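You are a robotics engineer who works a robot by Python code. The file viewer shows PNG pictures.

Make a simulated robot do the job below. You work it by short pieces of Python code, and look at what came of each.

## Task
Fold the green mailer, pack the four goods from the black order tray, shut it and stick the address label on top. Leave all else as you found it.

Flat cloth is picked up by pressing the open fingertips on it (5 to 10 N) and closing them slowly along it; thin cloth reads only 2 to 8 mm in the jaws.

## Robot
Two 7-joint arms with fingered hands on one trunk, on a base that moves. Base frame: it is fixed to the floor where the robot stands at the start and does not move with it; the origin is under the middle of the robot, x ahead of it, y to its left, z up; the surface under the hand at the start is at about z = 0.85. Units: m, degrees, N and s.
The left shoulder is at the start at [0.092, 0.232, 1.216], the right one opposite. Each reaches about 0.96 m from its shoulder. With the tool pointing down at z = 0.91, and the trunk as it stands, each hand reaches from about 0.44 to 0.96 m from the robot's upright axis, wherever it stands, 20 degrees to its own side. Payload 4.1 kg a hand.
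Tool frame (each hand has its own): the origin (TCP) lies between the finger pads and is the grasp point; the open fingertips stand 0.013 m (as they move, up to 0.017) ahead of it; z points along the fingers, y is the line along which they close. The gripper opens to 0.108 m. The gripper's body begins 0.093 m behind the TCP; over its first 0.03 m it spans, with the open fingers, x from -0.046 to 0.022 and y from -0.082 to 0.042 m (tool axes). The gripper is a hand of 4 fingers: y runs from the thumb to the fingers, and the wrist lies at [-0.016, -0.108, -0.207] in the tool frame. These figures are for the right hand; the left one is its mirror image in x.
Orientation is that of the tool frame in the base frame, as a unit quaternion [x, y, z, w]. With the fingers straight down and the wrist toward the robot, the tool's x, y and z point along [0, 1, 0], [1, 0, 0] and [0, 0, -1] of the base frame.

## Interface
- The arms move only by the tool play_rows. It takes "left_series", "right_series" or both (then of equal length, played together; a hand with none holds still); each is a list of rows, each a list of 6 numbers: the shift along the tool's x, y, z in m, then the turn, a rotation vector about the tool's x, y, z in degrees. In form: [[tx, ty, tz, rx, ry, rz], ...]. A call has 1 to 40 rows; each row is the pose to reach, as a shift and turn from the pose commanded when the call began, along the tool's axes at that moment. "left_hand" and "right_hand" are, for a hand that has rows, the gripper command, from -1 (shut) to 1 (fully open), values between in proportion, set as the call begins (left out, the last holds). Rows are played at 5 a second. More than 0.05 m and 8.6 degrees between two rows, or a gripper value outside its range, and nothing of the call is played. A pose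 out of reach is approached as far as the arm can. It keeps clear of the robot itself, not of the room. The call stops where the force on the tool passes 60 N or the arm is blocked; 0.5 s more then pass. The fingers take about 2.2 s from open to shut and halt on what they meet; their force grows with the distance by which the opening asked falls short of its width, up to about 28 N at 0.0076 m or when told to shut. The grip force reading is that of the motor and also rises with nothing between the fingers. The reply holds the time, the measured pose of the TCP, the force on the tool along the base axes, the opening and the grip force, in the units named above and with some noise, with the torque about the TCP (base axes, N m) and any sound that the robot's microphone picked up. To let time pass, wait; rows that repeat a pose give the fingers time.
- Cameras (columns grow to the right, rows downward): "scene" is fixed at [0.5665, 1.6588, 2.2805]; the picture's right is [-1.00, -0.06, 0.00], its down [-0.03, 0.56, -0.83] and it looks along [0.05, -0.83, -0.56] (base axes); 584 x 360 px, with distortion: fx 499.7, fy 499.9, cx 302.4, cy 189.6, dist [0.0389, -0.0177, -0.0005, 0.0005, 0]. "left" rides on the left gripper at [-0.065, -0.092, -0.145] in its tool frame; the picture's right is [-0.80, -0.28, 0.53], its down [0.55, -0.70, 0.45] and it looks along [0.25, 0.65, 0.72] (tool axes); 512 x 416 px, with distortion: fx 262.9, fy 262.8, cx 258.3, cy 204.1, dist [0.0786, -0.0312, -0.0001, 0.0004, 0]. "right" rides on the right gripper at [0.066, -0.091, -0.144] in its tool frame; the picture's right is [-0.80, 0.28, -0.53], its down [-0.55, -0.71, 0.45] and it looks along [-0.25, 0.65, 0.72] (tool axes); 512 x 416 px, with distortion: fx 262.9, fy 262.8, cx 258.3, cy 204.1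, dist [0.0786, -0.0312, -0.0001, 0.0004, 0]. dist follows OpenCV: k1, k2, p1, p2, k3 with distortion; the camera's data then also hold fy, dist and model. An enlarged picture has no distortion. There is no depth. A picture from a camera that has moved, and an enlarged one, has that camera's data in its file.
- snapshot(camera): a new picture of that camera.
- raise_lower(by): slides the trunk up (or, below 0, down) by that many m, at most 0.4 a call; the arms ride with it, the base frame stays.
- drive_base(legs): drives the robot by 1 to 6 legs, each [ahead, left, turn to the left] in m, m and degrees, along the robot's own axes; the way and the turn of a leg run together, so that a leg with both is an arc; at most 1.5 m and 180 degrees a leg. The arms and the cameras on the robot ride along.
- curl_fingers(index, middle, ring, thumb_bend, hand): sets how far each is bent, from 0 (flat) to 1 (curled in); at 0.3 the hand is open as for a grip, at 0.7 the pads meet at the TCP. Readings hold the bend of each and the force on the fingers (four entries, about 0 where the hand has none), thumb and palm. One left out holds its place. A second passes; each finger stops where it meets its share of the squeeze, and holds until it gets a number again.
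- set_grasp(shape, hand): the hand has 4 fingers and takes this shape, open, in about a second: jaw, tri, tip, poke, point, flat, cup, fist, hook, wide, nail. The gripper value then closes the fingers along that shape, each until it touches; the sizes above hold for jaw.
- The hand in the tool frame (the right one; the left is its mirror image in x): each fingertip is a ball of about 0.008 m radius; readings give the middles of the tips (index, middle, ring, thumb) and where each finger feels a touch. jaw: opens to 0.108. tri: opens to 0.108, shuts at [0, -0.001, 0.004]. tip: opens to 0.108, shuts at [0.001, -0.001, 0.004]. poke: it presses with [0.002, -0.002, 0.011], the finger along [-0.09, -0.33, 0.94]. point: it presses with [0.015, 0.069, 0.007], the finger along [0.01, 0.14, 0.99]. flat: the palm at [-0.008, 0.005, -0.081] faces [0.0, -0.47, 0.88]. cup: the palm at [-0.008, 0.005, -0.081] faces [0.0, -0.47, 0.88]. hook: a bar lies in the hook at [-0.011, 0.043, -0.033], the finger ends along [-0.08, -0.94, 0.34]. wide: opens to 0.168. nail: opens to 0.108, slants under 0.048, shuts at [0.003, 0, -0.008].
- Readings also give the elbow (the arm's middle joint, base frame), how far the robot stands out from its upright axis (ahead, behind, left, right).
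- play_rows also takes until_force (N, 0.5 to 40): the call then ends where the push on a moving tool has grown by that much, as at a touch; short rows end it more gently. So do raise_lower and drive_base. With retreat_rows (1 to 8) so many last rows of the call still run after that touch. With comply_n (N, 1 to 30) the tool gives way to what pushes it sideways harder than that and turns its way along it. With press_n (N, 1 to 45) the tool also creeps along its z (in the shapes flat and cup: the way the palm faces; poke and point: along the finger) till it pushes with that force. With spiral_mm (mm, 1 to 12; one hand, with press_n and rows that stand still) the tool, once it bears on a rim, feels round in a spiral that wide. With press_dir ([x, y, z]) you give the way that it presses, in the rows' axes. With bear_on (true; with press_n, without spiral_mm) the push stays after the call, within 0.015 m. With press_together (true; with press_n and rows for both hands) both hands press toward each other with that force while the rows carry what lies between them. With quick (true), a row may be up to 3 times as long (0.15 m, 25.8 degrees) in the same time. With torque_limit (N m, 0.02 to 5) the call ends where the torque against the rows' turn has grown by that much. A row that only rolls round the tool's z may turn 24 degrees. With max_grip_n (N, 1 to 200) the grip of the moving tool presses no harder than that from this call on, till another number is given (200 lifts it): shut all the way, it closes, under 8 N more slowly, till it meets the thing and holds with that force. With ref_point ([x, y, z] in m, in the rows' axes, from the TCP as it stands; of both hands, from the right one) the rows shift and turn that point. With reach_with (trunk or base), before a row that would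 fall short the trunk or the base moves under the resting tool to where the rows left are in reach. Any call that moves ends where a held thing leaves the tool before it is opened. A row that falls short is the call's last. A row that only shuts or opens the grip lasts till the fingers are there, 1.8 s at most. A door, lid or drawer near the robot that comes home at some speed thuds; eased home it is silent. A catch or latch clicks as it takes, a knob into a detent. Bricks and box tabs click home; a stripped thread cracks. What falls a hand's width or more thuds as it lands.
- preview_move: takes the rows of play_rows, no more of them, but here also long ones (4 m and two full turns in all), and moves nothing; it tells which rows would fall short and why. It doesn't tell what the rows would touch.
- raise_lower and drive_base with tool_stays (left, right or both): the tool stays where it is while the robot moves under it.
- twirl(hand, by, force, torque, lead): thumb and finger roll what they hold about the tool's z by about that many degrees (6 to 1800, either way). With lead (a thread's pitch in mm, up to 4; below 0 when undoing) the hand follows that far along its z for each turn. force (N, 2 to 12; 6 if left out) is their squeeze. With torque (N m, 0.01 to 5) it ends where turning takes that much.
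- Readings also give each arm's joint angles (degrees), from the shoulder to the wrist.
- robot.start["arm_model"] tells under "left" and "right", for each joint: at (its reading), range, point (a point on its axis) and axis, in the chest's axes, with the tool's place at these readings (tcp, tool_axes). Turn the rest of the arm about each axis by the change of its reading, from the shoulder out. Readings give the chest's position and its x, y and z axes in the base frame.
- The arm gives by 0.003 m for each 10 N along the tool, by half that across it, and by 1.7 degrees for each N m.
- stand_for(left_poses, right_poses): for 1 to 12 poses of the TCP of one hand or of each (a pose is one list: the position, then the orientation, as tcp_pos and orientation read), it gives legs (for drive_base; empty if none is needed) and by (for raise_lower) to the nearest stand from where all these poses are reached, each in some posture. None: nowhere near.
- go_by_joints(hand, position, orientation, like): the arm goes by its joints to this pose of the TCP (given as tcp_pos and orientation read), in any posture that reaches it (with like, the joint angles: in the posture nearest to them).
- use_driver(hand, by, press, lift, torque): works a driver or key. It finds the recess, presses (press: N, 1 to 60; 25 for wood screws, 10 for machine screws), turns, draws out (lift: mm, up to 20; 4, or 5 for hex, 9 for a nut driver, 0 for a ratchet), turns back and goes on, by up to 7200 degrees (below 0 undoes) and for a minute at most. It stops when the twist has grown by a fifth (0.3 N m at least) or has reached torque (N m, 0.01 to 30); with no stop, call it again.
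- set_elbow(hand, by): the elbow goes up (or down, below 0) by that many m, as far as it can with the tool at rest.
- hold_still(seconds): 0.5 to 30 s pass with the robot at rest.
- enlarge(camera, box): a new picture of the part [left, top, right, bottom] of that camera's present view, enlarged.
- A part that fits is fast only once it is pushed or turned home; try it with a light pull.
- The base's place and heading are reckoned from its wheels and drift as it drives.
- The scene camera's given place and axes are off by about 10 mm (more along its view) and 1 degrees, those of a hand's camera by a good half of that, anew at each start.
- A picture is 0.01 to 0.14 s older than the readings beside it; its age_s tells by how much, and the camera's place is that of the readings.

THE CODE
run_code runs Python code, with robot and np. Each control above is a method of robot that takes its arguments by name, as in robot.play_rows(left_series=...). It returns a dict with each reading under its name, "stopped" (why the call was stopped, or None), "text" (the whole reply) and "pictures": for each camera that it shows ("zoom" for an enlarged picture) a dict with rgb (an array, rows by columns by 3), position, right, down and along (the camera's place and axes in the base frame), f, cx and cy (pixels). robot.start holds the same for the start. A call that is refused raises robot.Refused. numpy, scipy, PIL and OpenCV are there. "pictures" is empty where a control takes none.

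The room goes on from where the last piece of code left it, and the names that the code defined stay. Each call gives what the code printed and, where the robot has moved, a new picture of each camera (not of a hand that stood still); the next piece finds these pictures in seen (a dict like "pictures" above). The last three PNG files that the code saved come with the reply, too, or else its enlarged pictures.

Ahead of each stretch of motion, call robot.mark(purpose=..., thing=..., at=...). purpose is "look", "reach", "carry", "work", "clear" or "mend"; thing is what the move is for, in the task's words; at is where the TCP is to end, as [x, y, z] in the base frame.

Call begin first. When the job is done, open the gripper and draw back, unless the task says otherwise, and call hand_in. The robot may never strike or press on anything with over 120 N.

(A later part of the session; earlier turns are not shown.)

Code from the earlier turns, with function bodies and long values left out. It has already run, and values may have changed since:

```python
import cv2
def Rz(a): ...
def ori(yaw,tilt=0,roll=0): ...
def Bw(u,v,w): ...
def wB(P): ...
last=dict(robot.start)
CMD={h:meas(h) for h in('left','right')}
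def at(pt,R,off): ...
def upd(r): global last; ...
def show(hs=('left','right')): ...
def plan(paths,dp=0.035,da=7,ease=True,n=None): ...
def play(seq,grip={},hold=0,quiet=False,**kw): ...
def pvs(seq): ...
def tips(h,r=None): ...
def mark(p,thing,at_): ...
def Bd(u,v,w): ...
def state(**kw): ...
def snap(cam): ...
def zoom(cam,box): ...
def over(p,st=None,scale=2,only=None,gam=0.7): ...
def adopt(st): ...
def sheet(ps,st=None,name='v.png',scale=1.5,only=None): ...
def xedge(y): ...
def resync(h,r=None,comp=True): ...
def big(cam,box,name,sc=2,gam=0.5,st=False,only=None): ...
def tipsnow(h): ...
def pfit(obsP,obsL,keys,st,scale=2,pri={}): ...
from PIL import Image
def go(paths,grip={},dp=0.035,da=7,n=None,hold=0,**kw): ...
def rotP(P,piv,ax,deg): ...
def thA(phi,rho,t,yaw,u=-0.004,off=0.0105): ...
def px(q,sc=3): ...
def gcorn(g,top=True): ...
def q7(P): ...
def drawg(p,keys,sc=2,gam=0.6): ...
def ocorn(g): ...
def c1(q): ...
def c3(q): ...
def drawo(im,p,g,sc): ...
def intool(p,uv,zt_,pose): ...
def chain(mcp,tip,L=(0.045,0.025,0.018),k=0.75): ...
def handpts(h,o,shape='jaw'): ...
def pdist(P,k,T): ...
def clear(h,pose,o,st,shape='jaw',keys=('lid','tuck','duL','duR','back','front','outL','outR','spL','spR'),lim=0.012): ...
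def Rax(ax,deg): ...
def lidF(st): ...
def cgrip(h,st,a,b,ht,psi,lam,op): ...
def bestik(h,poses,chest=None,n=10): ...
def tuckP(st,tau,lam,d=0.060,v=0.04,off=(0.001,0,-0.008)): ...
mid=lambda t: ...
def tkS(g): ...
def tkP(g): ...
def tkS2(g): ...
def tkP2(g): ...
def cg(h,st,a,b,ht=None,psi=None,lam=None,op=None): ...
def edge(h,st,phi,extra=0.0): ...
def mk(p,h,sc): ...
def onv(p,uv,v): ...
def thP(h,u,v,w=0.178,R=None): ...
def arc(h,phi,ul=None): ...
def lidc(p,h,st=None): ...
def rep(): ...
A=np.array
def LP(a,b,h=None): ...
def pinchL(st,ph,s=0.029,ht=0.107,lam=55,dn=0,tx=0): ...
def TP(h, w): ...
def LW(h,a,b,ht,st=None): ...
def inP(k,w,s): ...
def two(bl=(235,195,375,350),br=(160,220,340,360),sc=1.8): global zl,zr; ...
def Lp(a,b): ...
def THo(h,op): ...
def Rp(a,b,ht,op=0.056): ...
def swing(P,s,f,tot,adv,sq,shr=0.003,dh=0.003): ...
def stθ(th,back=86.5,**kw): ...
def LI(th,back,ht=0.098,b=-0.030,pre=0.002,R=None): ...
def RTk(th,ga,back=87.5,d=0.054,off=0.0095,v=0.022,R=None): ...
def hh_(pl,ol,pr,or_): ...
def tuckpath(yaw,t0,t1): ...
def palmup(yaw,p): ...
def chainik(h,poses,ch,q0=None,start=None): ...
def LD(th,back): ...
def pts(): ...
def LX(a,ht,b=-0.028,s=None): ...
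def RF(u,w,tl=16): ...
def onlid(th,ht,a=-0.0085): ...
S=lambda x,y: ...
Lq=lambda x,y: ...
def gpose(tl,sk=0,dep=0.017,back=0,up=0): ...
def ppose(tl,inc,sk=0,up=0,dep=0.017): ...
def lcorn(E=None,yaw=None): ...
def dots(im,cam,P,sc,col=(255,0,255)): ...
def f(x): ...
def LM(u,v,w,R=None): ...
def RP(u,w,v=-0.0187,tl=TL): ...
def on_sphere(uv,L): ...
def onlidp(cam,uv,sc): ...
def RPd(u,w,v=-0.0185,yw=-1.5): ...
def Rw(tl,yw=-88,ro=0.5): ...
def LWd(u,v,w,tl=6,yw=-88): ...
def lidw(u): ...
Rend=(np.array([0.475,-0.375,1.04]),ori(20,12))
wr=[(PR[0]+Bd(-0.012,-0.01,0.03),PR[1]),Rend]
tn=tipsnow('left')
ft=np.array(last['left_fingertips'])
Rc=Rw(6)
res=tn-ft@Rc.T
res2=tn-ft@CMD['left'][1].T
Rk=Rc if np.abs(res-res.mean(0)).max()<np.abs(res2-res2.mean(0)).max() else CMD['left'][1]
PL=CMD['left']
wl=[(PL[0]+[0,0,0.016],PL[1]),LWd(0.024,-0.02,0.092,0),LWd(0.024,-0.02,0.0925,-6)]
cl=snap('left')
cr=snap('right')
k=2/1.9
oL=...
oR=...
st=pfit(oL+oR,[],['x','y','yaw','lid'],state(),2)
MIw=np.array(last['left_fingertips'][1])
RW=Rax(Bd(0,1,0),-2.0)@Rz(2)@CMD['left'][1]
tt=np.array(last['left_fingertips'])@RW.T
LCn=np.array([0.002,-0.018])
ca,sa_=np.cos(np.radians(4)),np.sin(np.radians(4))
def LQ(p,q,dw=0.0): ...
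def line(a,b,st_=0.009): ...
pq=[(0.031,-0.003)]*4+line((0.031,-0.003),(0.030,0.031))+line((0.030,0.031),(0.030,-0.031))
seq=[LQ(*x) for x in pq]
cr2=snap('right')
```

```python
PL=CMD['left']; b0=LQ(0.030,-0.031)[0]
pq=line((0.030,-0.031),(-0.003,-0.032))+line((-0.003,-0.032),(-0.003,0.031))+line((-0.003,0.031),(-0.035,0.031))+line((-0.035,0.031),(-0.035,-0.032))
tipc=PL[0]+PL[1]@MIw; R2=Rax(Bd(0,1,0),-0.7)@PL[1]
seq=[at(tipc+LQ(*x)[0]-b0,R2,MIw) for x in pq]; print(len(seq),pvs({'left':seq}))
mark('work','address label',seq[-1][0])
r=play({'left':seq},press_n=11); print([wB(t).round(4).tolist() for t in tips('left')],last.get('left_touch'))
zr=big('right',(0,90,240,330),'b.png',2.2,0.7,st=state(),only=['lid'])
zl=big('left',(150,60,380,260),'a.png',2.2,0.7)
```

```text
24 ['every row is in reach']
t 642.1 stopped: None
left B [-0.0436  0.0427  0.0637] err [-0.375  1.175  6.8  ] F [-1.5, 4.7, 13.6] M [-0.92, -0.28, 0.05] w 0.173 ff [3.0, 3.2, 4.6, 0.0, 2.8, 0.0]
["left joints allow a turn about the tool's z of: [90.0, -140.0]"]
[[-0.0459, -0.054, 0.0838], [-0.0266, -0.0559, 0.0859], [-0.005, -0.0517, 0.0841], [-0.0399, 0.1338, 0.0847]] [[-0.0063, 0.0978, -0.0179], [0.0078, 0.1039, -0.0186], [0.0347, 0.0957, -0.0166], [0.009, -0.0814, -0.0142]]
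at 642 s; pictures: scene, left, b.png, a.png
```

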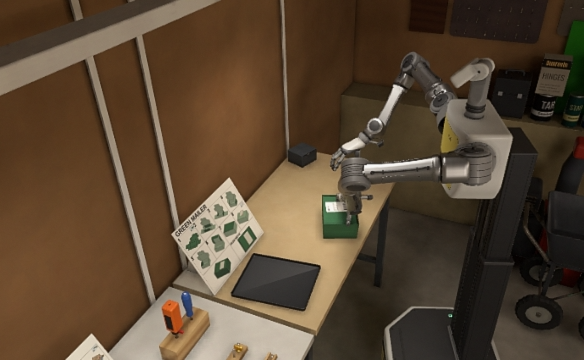

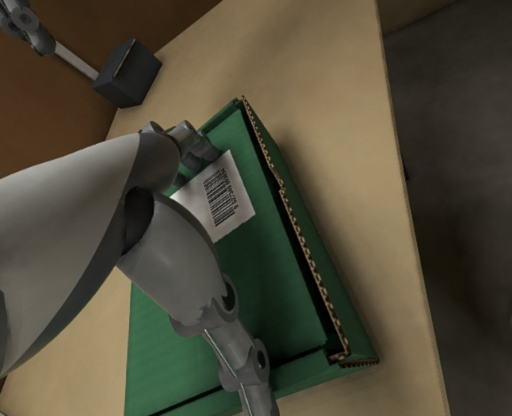

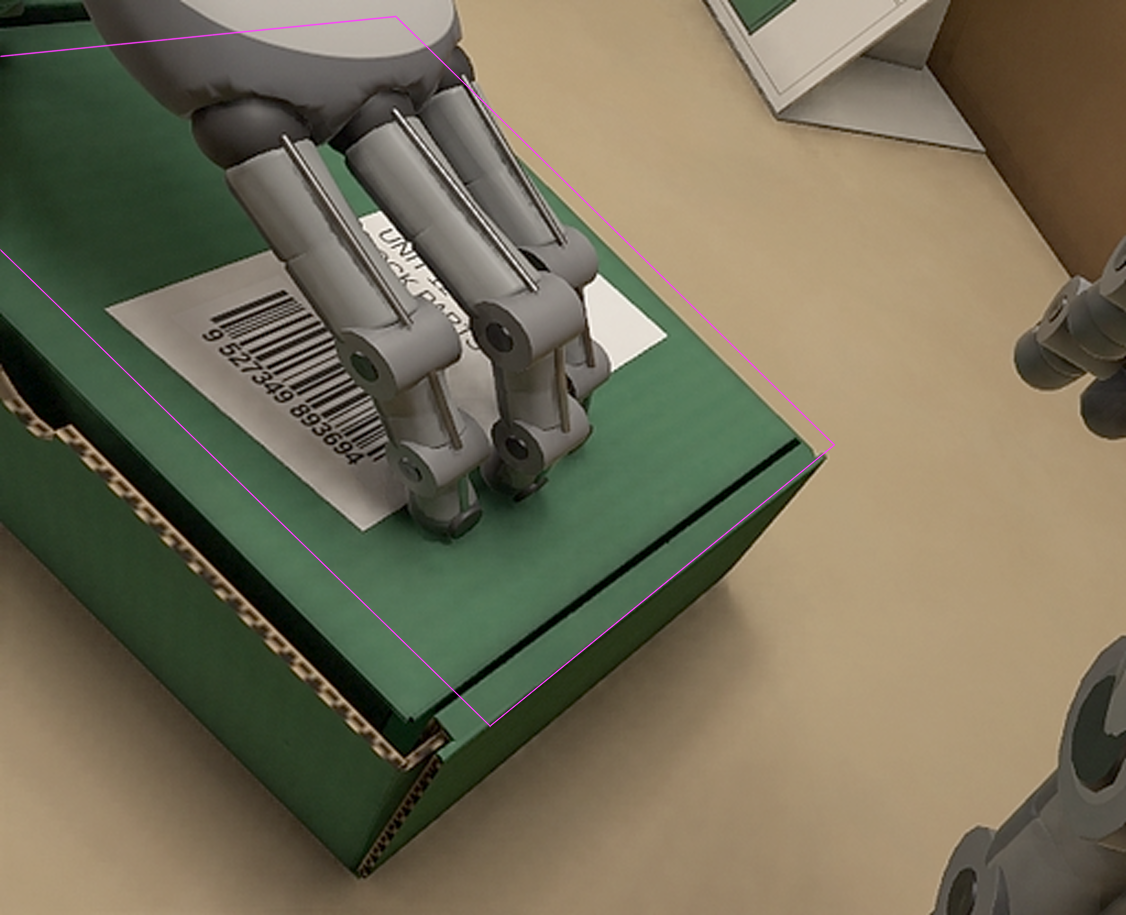

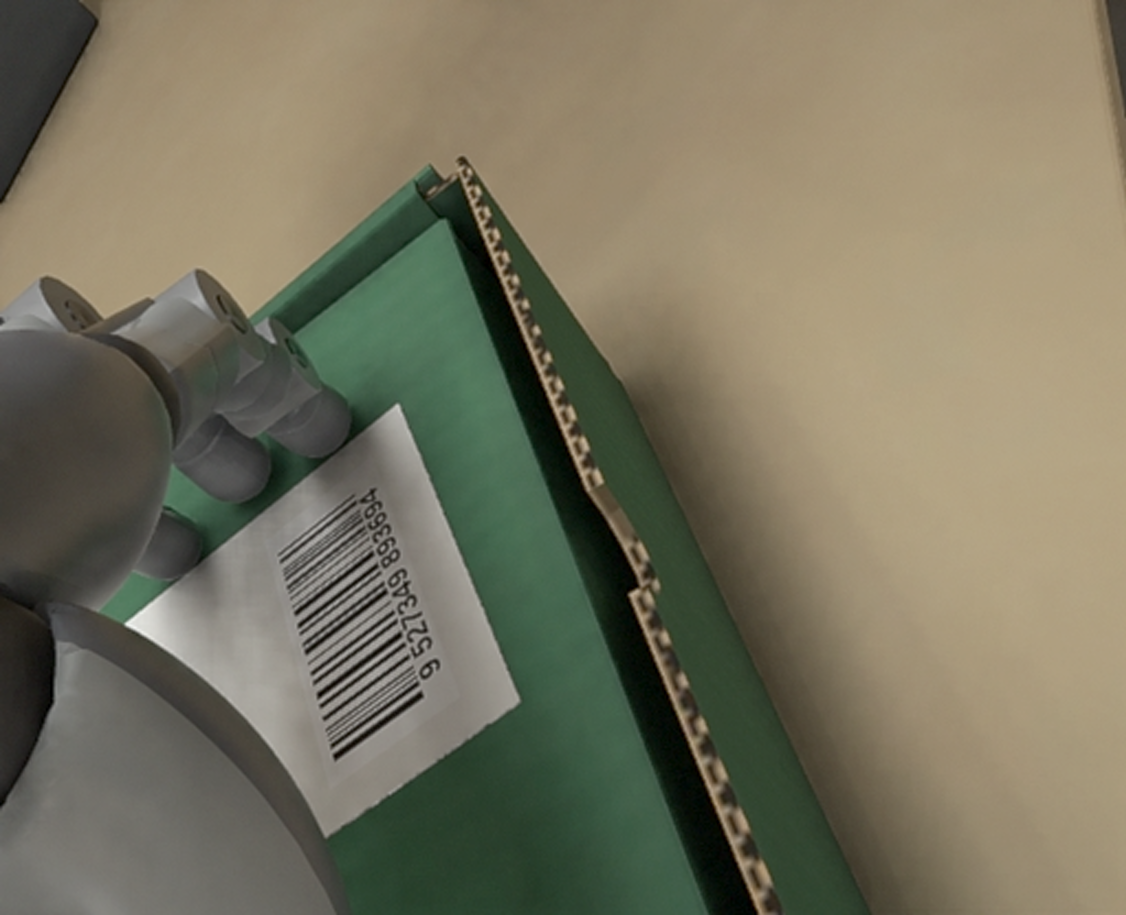

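```python
k=2/2.2
oL=[(zl,A([462,158.])*k,'front',(-0.1526,-0.1108,0)),(zl,A([445,217.])*k,'lid',(0.2995,-0.103,-0.0013)),(zl,A([636,592.])*k,'front',(-0.1526,0.011,0))]
oR=[(zr,A([411,720.])*k,'lid',(0.2995,-0.103,-0.0013)),(zr,A([797,438.])*k,'lid',(0.1535,-0.103,-0.0013)),(zr,A([361,877.])*k,'floor',(-0.0765,-0.1145,-0.0013)),(zr,A([405,765.])*k,'front',(-0.1526,-0.1108,0)),(zr,A([62,428.])*k,'front',(-0.1526,-0.011,0))]
st=pfit(oL+oR,[],['x','y','yaw','lid'],state(),2); adopt(st)
for nm,cam,uv in (('nearR',zl,(399,404)),('nearL',zl,(521,702)),('nearR',zr,(363,530)),('nearL',zr,(106,310)),('farR',zr,(667,336))): print(nm,onlidp(cam,uv,2.2))
print([wB(t).round(4).tolist() for t in tips('left')])
for v in (0.1145,-0.1145):
    p=Bw(-0.078,v,0); print(p,p[0]-xedge(p[1]))
```

```text
{'x': 0.512, 'y': -0.2005, 'yaw': 2.3649, 'lid': 89.05} [-1. 11. -5.  4.  3.  6.  1.  2.  1. -2. -2.  9. -1.  8. -0.  5.]
nearR [-0.0532 -0.0618  0.0777]
nearL [-0.0588  0.0148  0.0776]
nearR [-0.0519 -0.06    0.0777]
nearL [-0.0577  0.0151  0.0776]
farR [ 0.062  -0.0516  0.0806]
[[-0.037, -0.0649, 0.0838], [-0.0176, -0.0666, 0.0859], [0.0039, -0.0621, 0.0841], [-0.033, 0.123, 0.0847]]
[ 0.4294 -0.0893  0.8495] 0.032394641296755844
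[ 0.4388 -0.3182  0.8495] 0.12581545365151042
at 642 s; pictures: none, as the robot has not moved
```

```python
LCn=np.array([0.002,-0.0185])
RW=Rax(Bd(1,0,0),4.5)@RW
tt=np.array(last['left_fingertips'])@RW.T; print((tt[:,2]-tt[1,2]).round(4))
if tt[3,2]-tt[1,2]<0.012: RW=Rax(Bd(1,0,0),-9)@RW
MIw=np.array([0.0102,0.0911,-0.0185])
PL=CMD['left']
wl=[(PL[0]+[0,0,0.012],PL[1]),LQ(-0.035,-0.030,0.004)]
mark('work','address label',LQ(0.030,0.033)[0])
r=go({'left':wl},dp=0.012,da=3); resync('left',comp=False)
print([wB(t).round(4).tolist() for t in tips('left')])
MIw=np.array(last['left_fingertips'][1])
pq=[(-0.036,-0.031)]*4+line((-0.036,-0.031),(-0.036,0.033))+line((-0.036,0.033),(0.028,0.033))
seq=[LQ(*x) for x in pq]; t_=pvs({'left':seq}); print(len(seq),t_)
r=play({'left':seq},press_n=8); print([wB(t).round(4).tolist() for t in tips('left')],last.get('left_touch'))
zr=big('right',(0,80,240,330),'b.png',2.2,0.7,st=state(),only=['lid'])
```

```text
[-0.0013  0.     -0.0019  0.02  ]
t 643.2 stopped: stopped in row 4 (left hand): the held thing left the tool; the commanded pose is now the measured one
left B [-0.0367  0.0351  0.0692] err [0. 0. 0.] F [-0.1, 0.6, -0.3] M [-0.01, 0.04, -0.02] w 0.1721 ff [0.0, 0.0, 0.0, 0.1, 0.1, 0.1]
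["left joints allow a turn about the tool's z of: [100.0, -150.0]", 'stopped in row 4 (left hand): the held thing left the tool; the commanded pose is now the measured one']
t 644.6 stopped: None
left B [-0.0476  0.0434  0.085 ] err [-0.5744 -0.7247 -0.7322] F [0.2, -0.4, 0.2] M [0.0, 0.02, -0.01] w 0.1721 ff [0.0, 0.0, 0.1, 0.0, 0.1, 0.1]
["left joints allow a turn about the tool's z of: [100.0, -150.0]"]
[[-0.0474, -0.0552, 0.0944], [-0.0297, -0.0562, 0.0952], [-0.0069, -0.0511, 0.0937], [-0.045, 0.1299, 0.1135]]
20 ['every row is in reach']
t 649.1 stopped: None
left B [0.0086 0.1189 0.0741] err [-0.95  -0.225  3.2  ] F [-3.8, -0.9, 6.4] M [-0.66, -0.17, -0.33] w 0.1742 ff [1.9, 1.9, 2.8, 0.1, 0.1, 0.0]
["left joints allow a turn about the tool's z of: [120.0, -160.0]"]
[[0.0044, 0.0183, 0.0852], [0.0244, 0.0173, 0.0872], [0.0448, 0.0214, 0.0857], [0.0126, 0.2058, 0.1012]] [[-0.0077, 0.0983, -0.0179], [0.0099, 0.1059, -0.0189], [0.0331, 0.0986, -0.0174], None]
at 649 s; pictures: scene, left, b.png
```

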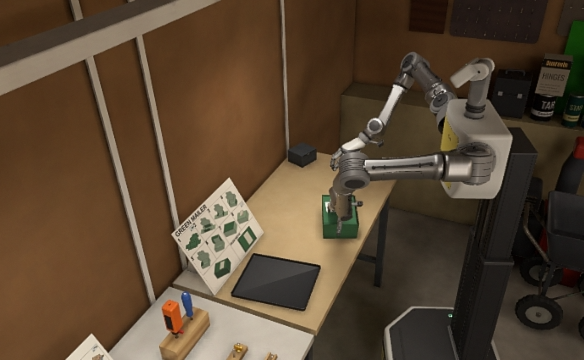

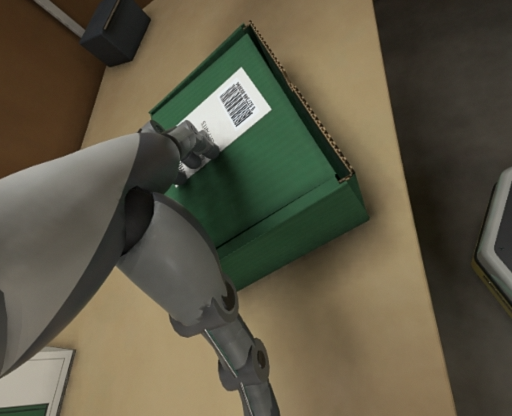

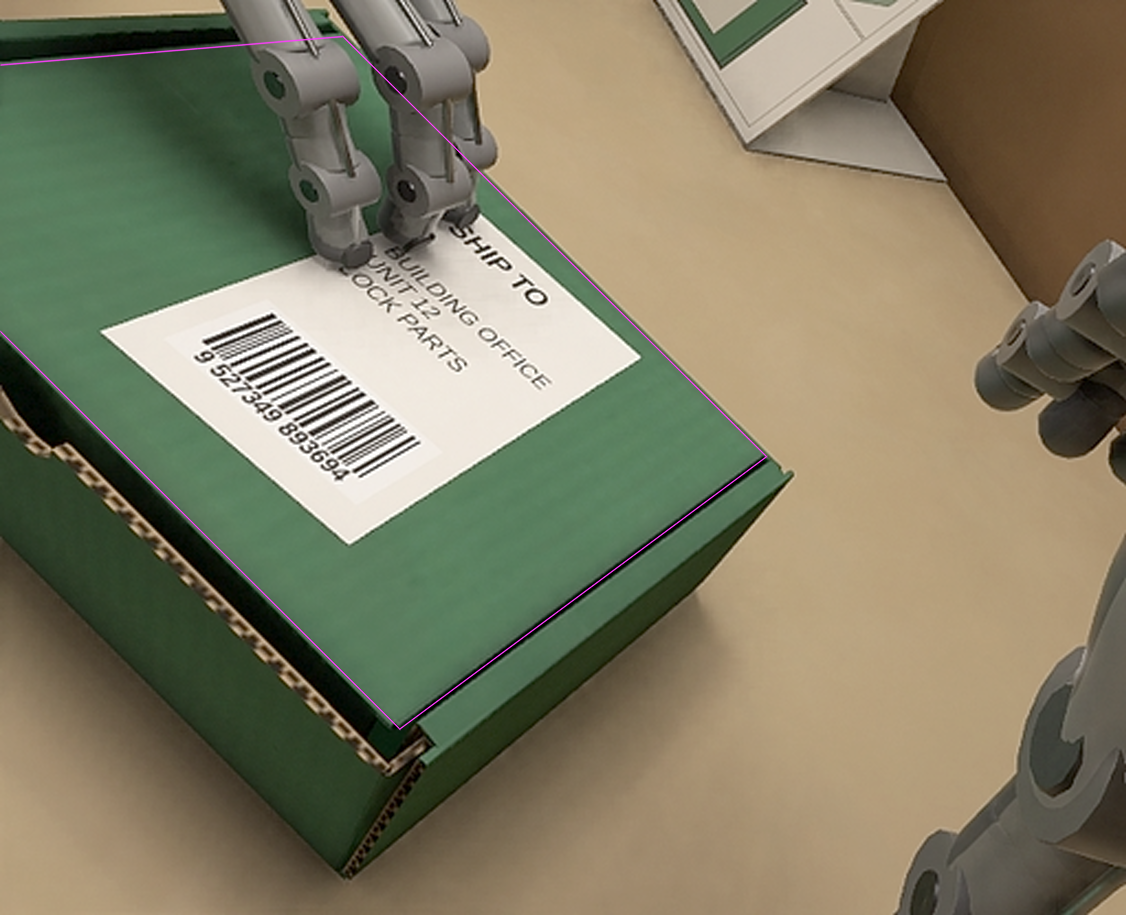

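```python
PL=CMD['left']
Lend=(np.array([0.50,0.03,1.07]),ori(-70,5))
wl=[(PL[0]+[0,0.003,0.04],PL[1]),Lend]
print(pvs(plan({'left':wl},dp=0.03)))
mark('clear','green mailer',Lend[0])
r=go({'left':wl},dp=0.03)
cl=snap('left'); cr=snap('right'); sheet([cl,cr],False,'v.png',1.9)
zs=big('scene',(305,185,385,245),'c.png',2,0.65)
```

```text
['every row is in reach']
t 651.6 stopped: None
left B [-0.0036  0.2288  0.2237] err [-1.  -2.1  3.2] F [0.5, 0.5, 0.6] M [-0.03, 0.0, -0.01] w 0.1726 ff [0.0, 0.0, 0.0, 0.0, 0.0, 0.1]
["left joints allow a turn about the tool's z of: [360.0, -120.0]"]
at 652 s; pictures: scene, left, v.png, c.png
```

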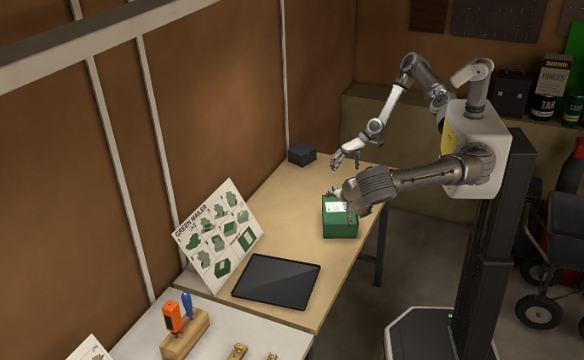

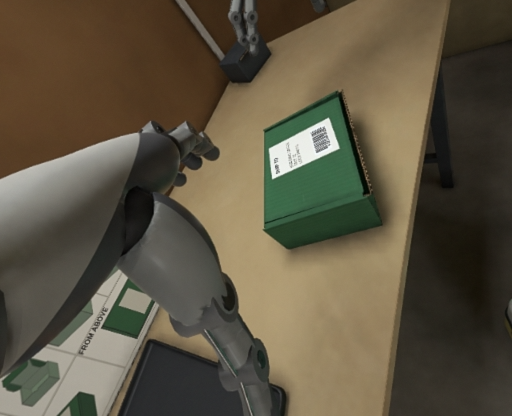

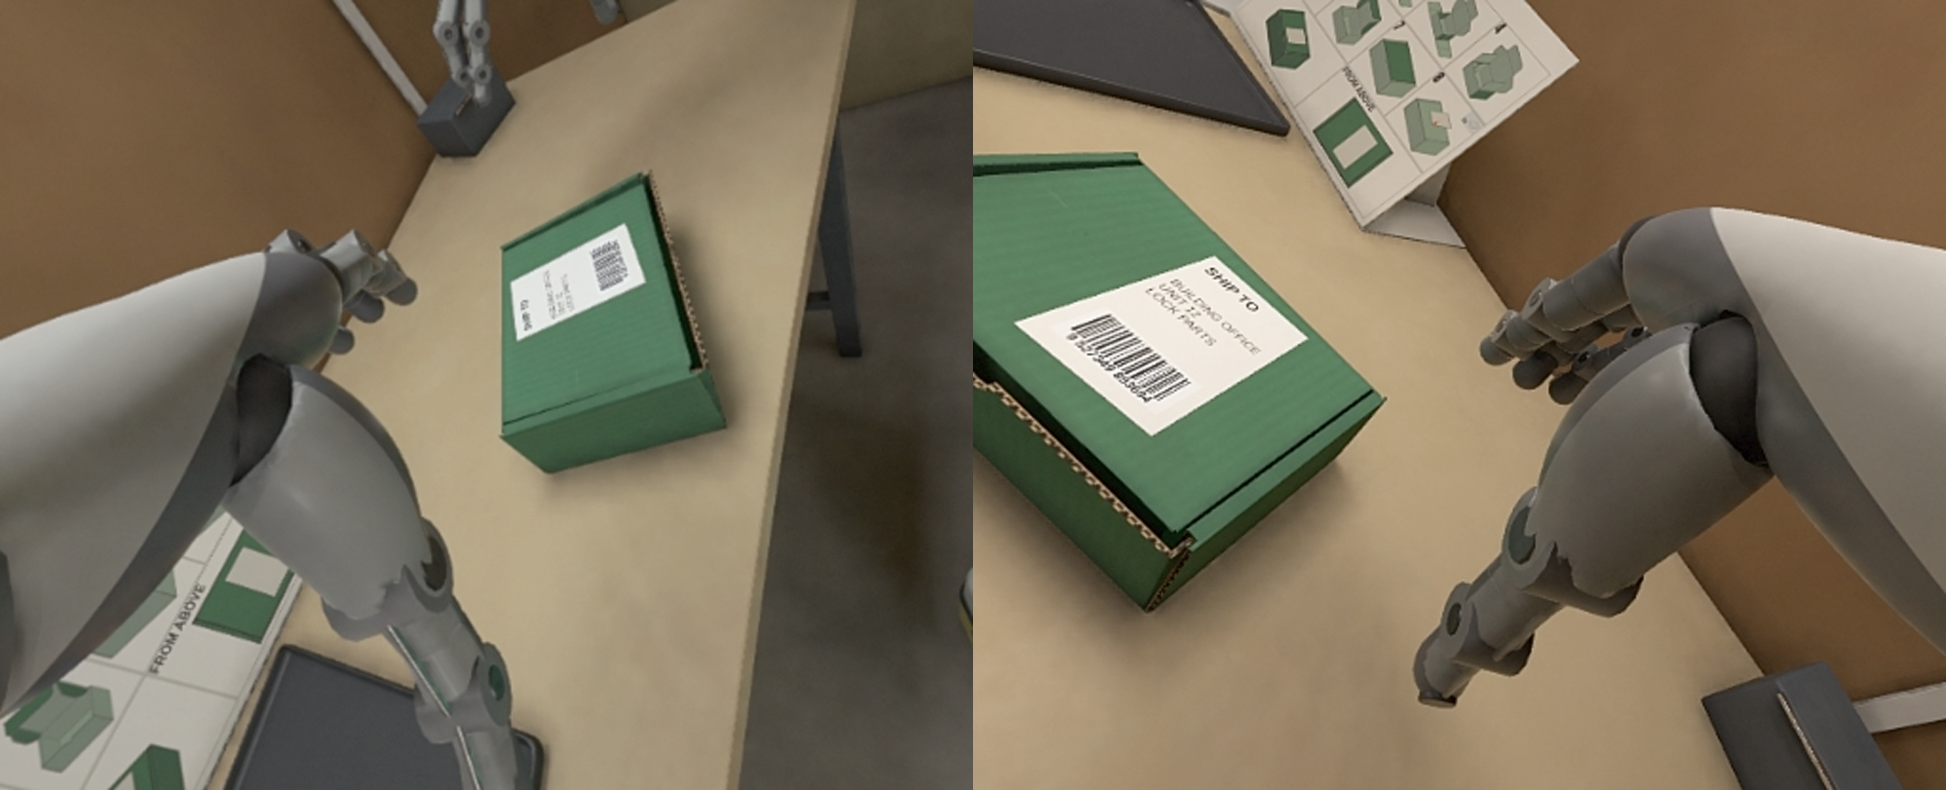

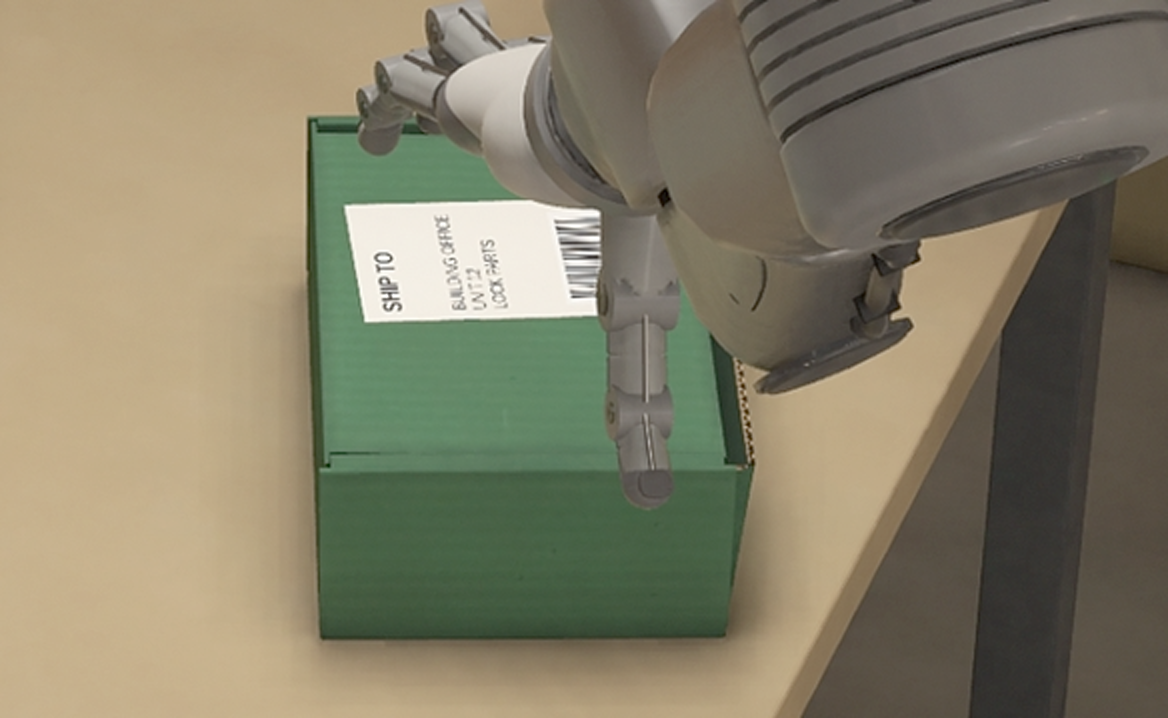

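```python
z0=zoom('right',(0,70,240,335))
r=upd(robot.hold_still(seconds=6))
z1=zoom('right',(0,70,240,335))
Image.fromarray(np.hstack([over(z0,False,1.8,None,0.7),over(z1,False,1.8,None,0.7)])).save('a.png')
g0=cv2.cvtColor(z0['rgb'],cv2.COLOR_RGB2GRAY).astype(np.float32); g1=cv2.cvtColor(z1['rgb'],cv2.COLOR_RGB2GRAY).astype(np.float32)
for nm,(y0,y1,x0,x1) in (('lid corner',(260,350,140,230)),('label',(110,280,40,300)),('box foot',(350,415,120,220))): print(nm,np.round(cv2.phaseCorrelate(g0[y0:y1,x0:x1].copy(),g1[y0:y1,x0:x1].copy())[0],2))
s0=robot.start['pictures']['scene']['rgb']; s1=robot.snapshot(camera='scene')['pictures']['scene']['rgb']
Image.fromarray(np.hstack([s0[100:360,60:430],s1[100:360,60:430]])).resize((1924,676),Image.LANCZOS).save('b.png')
show()
```

```text
lid corner [0.39 0.09]
label [ 0.31 -0.  ]
box foot [0.03 0.01]
left B [-0.0034  0.2286  0.2239] err [-0.8 -2.3  3.4] F [0.3, -0.4, 0.0] M [0.04, -0.05, -0.01] w 0.1726 ff [0.0, 0.0, 0.0, 0.0, 0.0, 0.1]
right B [-0.0405 -0.172   0.1896] err [ 0.3  0.4 -2.1] F [0.3, -0.1, 0.2] M [0.02, -0.02, -0.03] w 0.1044 ff [0.1, 0.0, 0.0, 0.1, 0.0, 0.1]
at 658 s; pictures: scene, a.png, b.png
```

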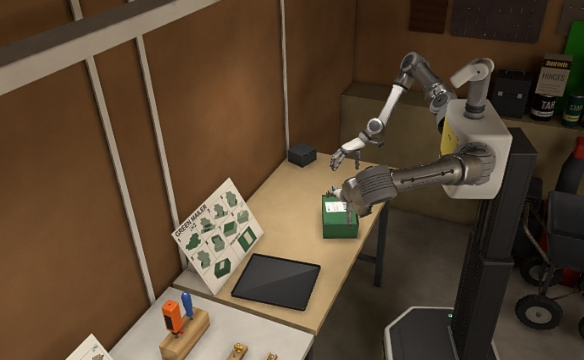

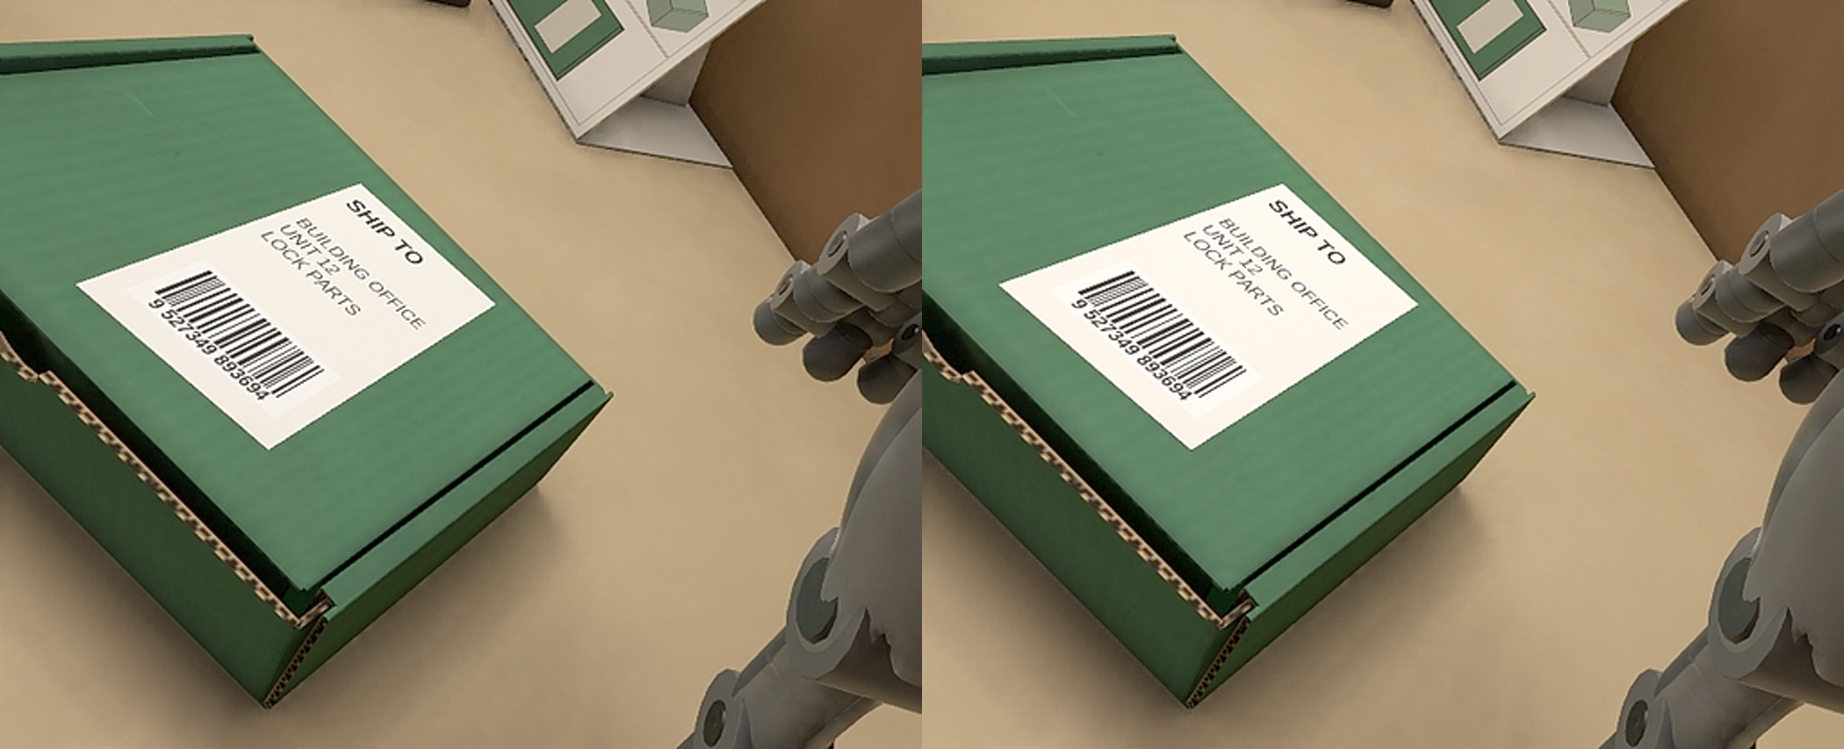

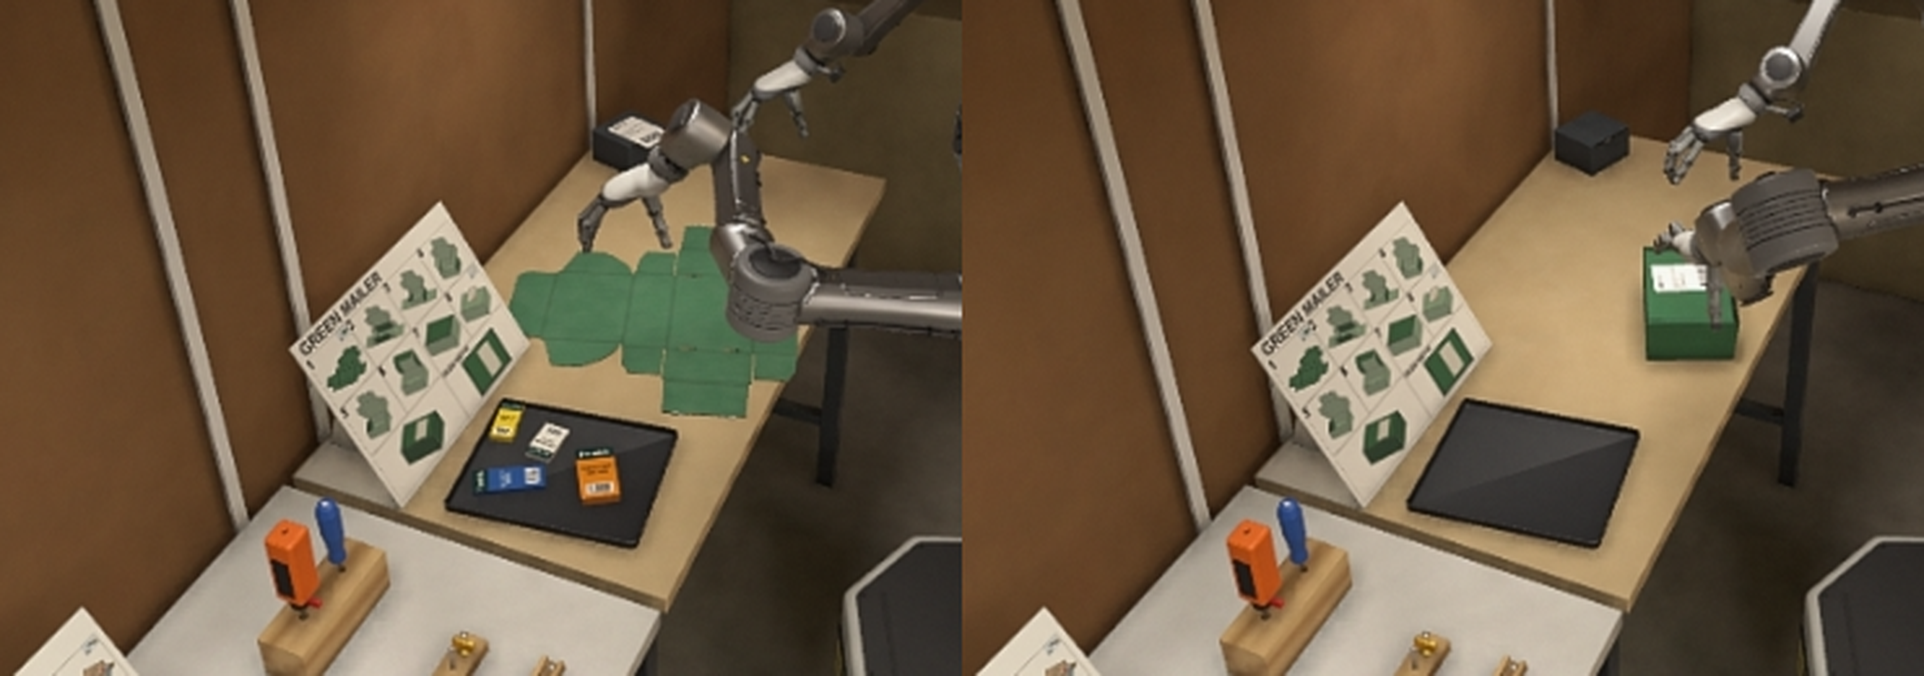

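Request:
hand_in()

```text
Handed in.
```

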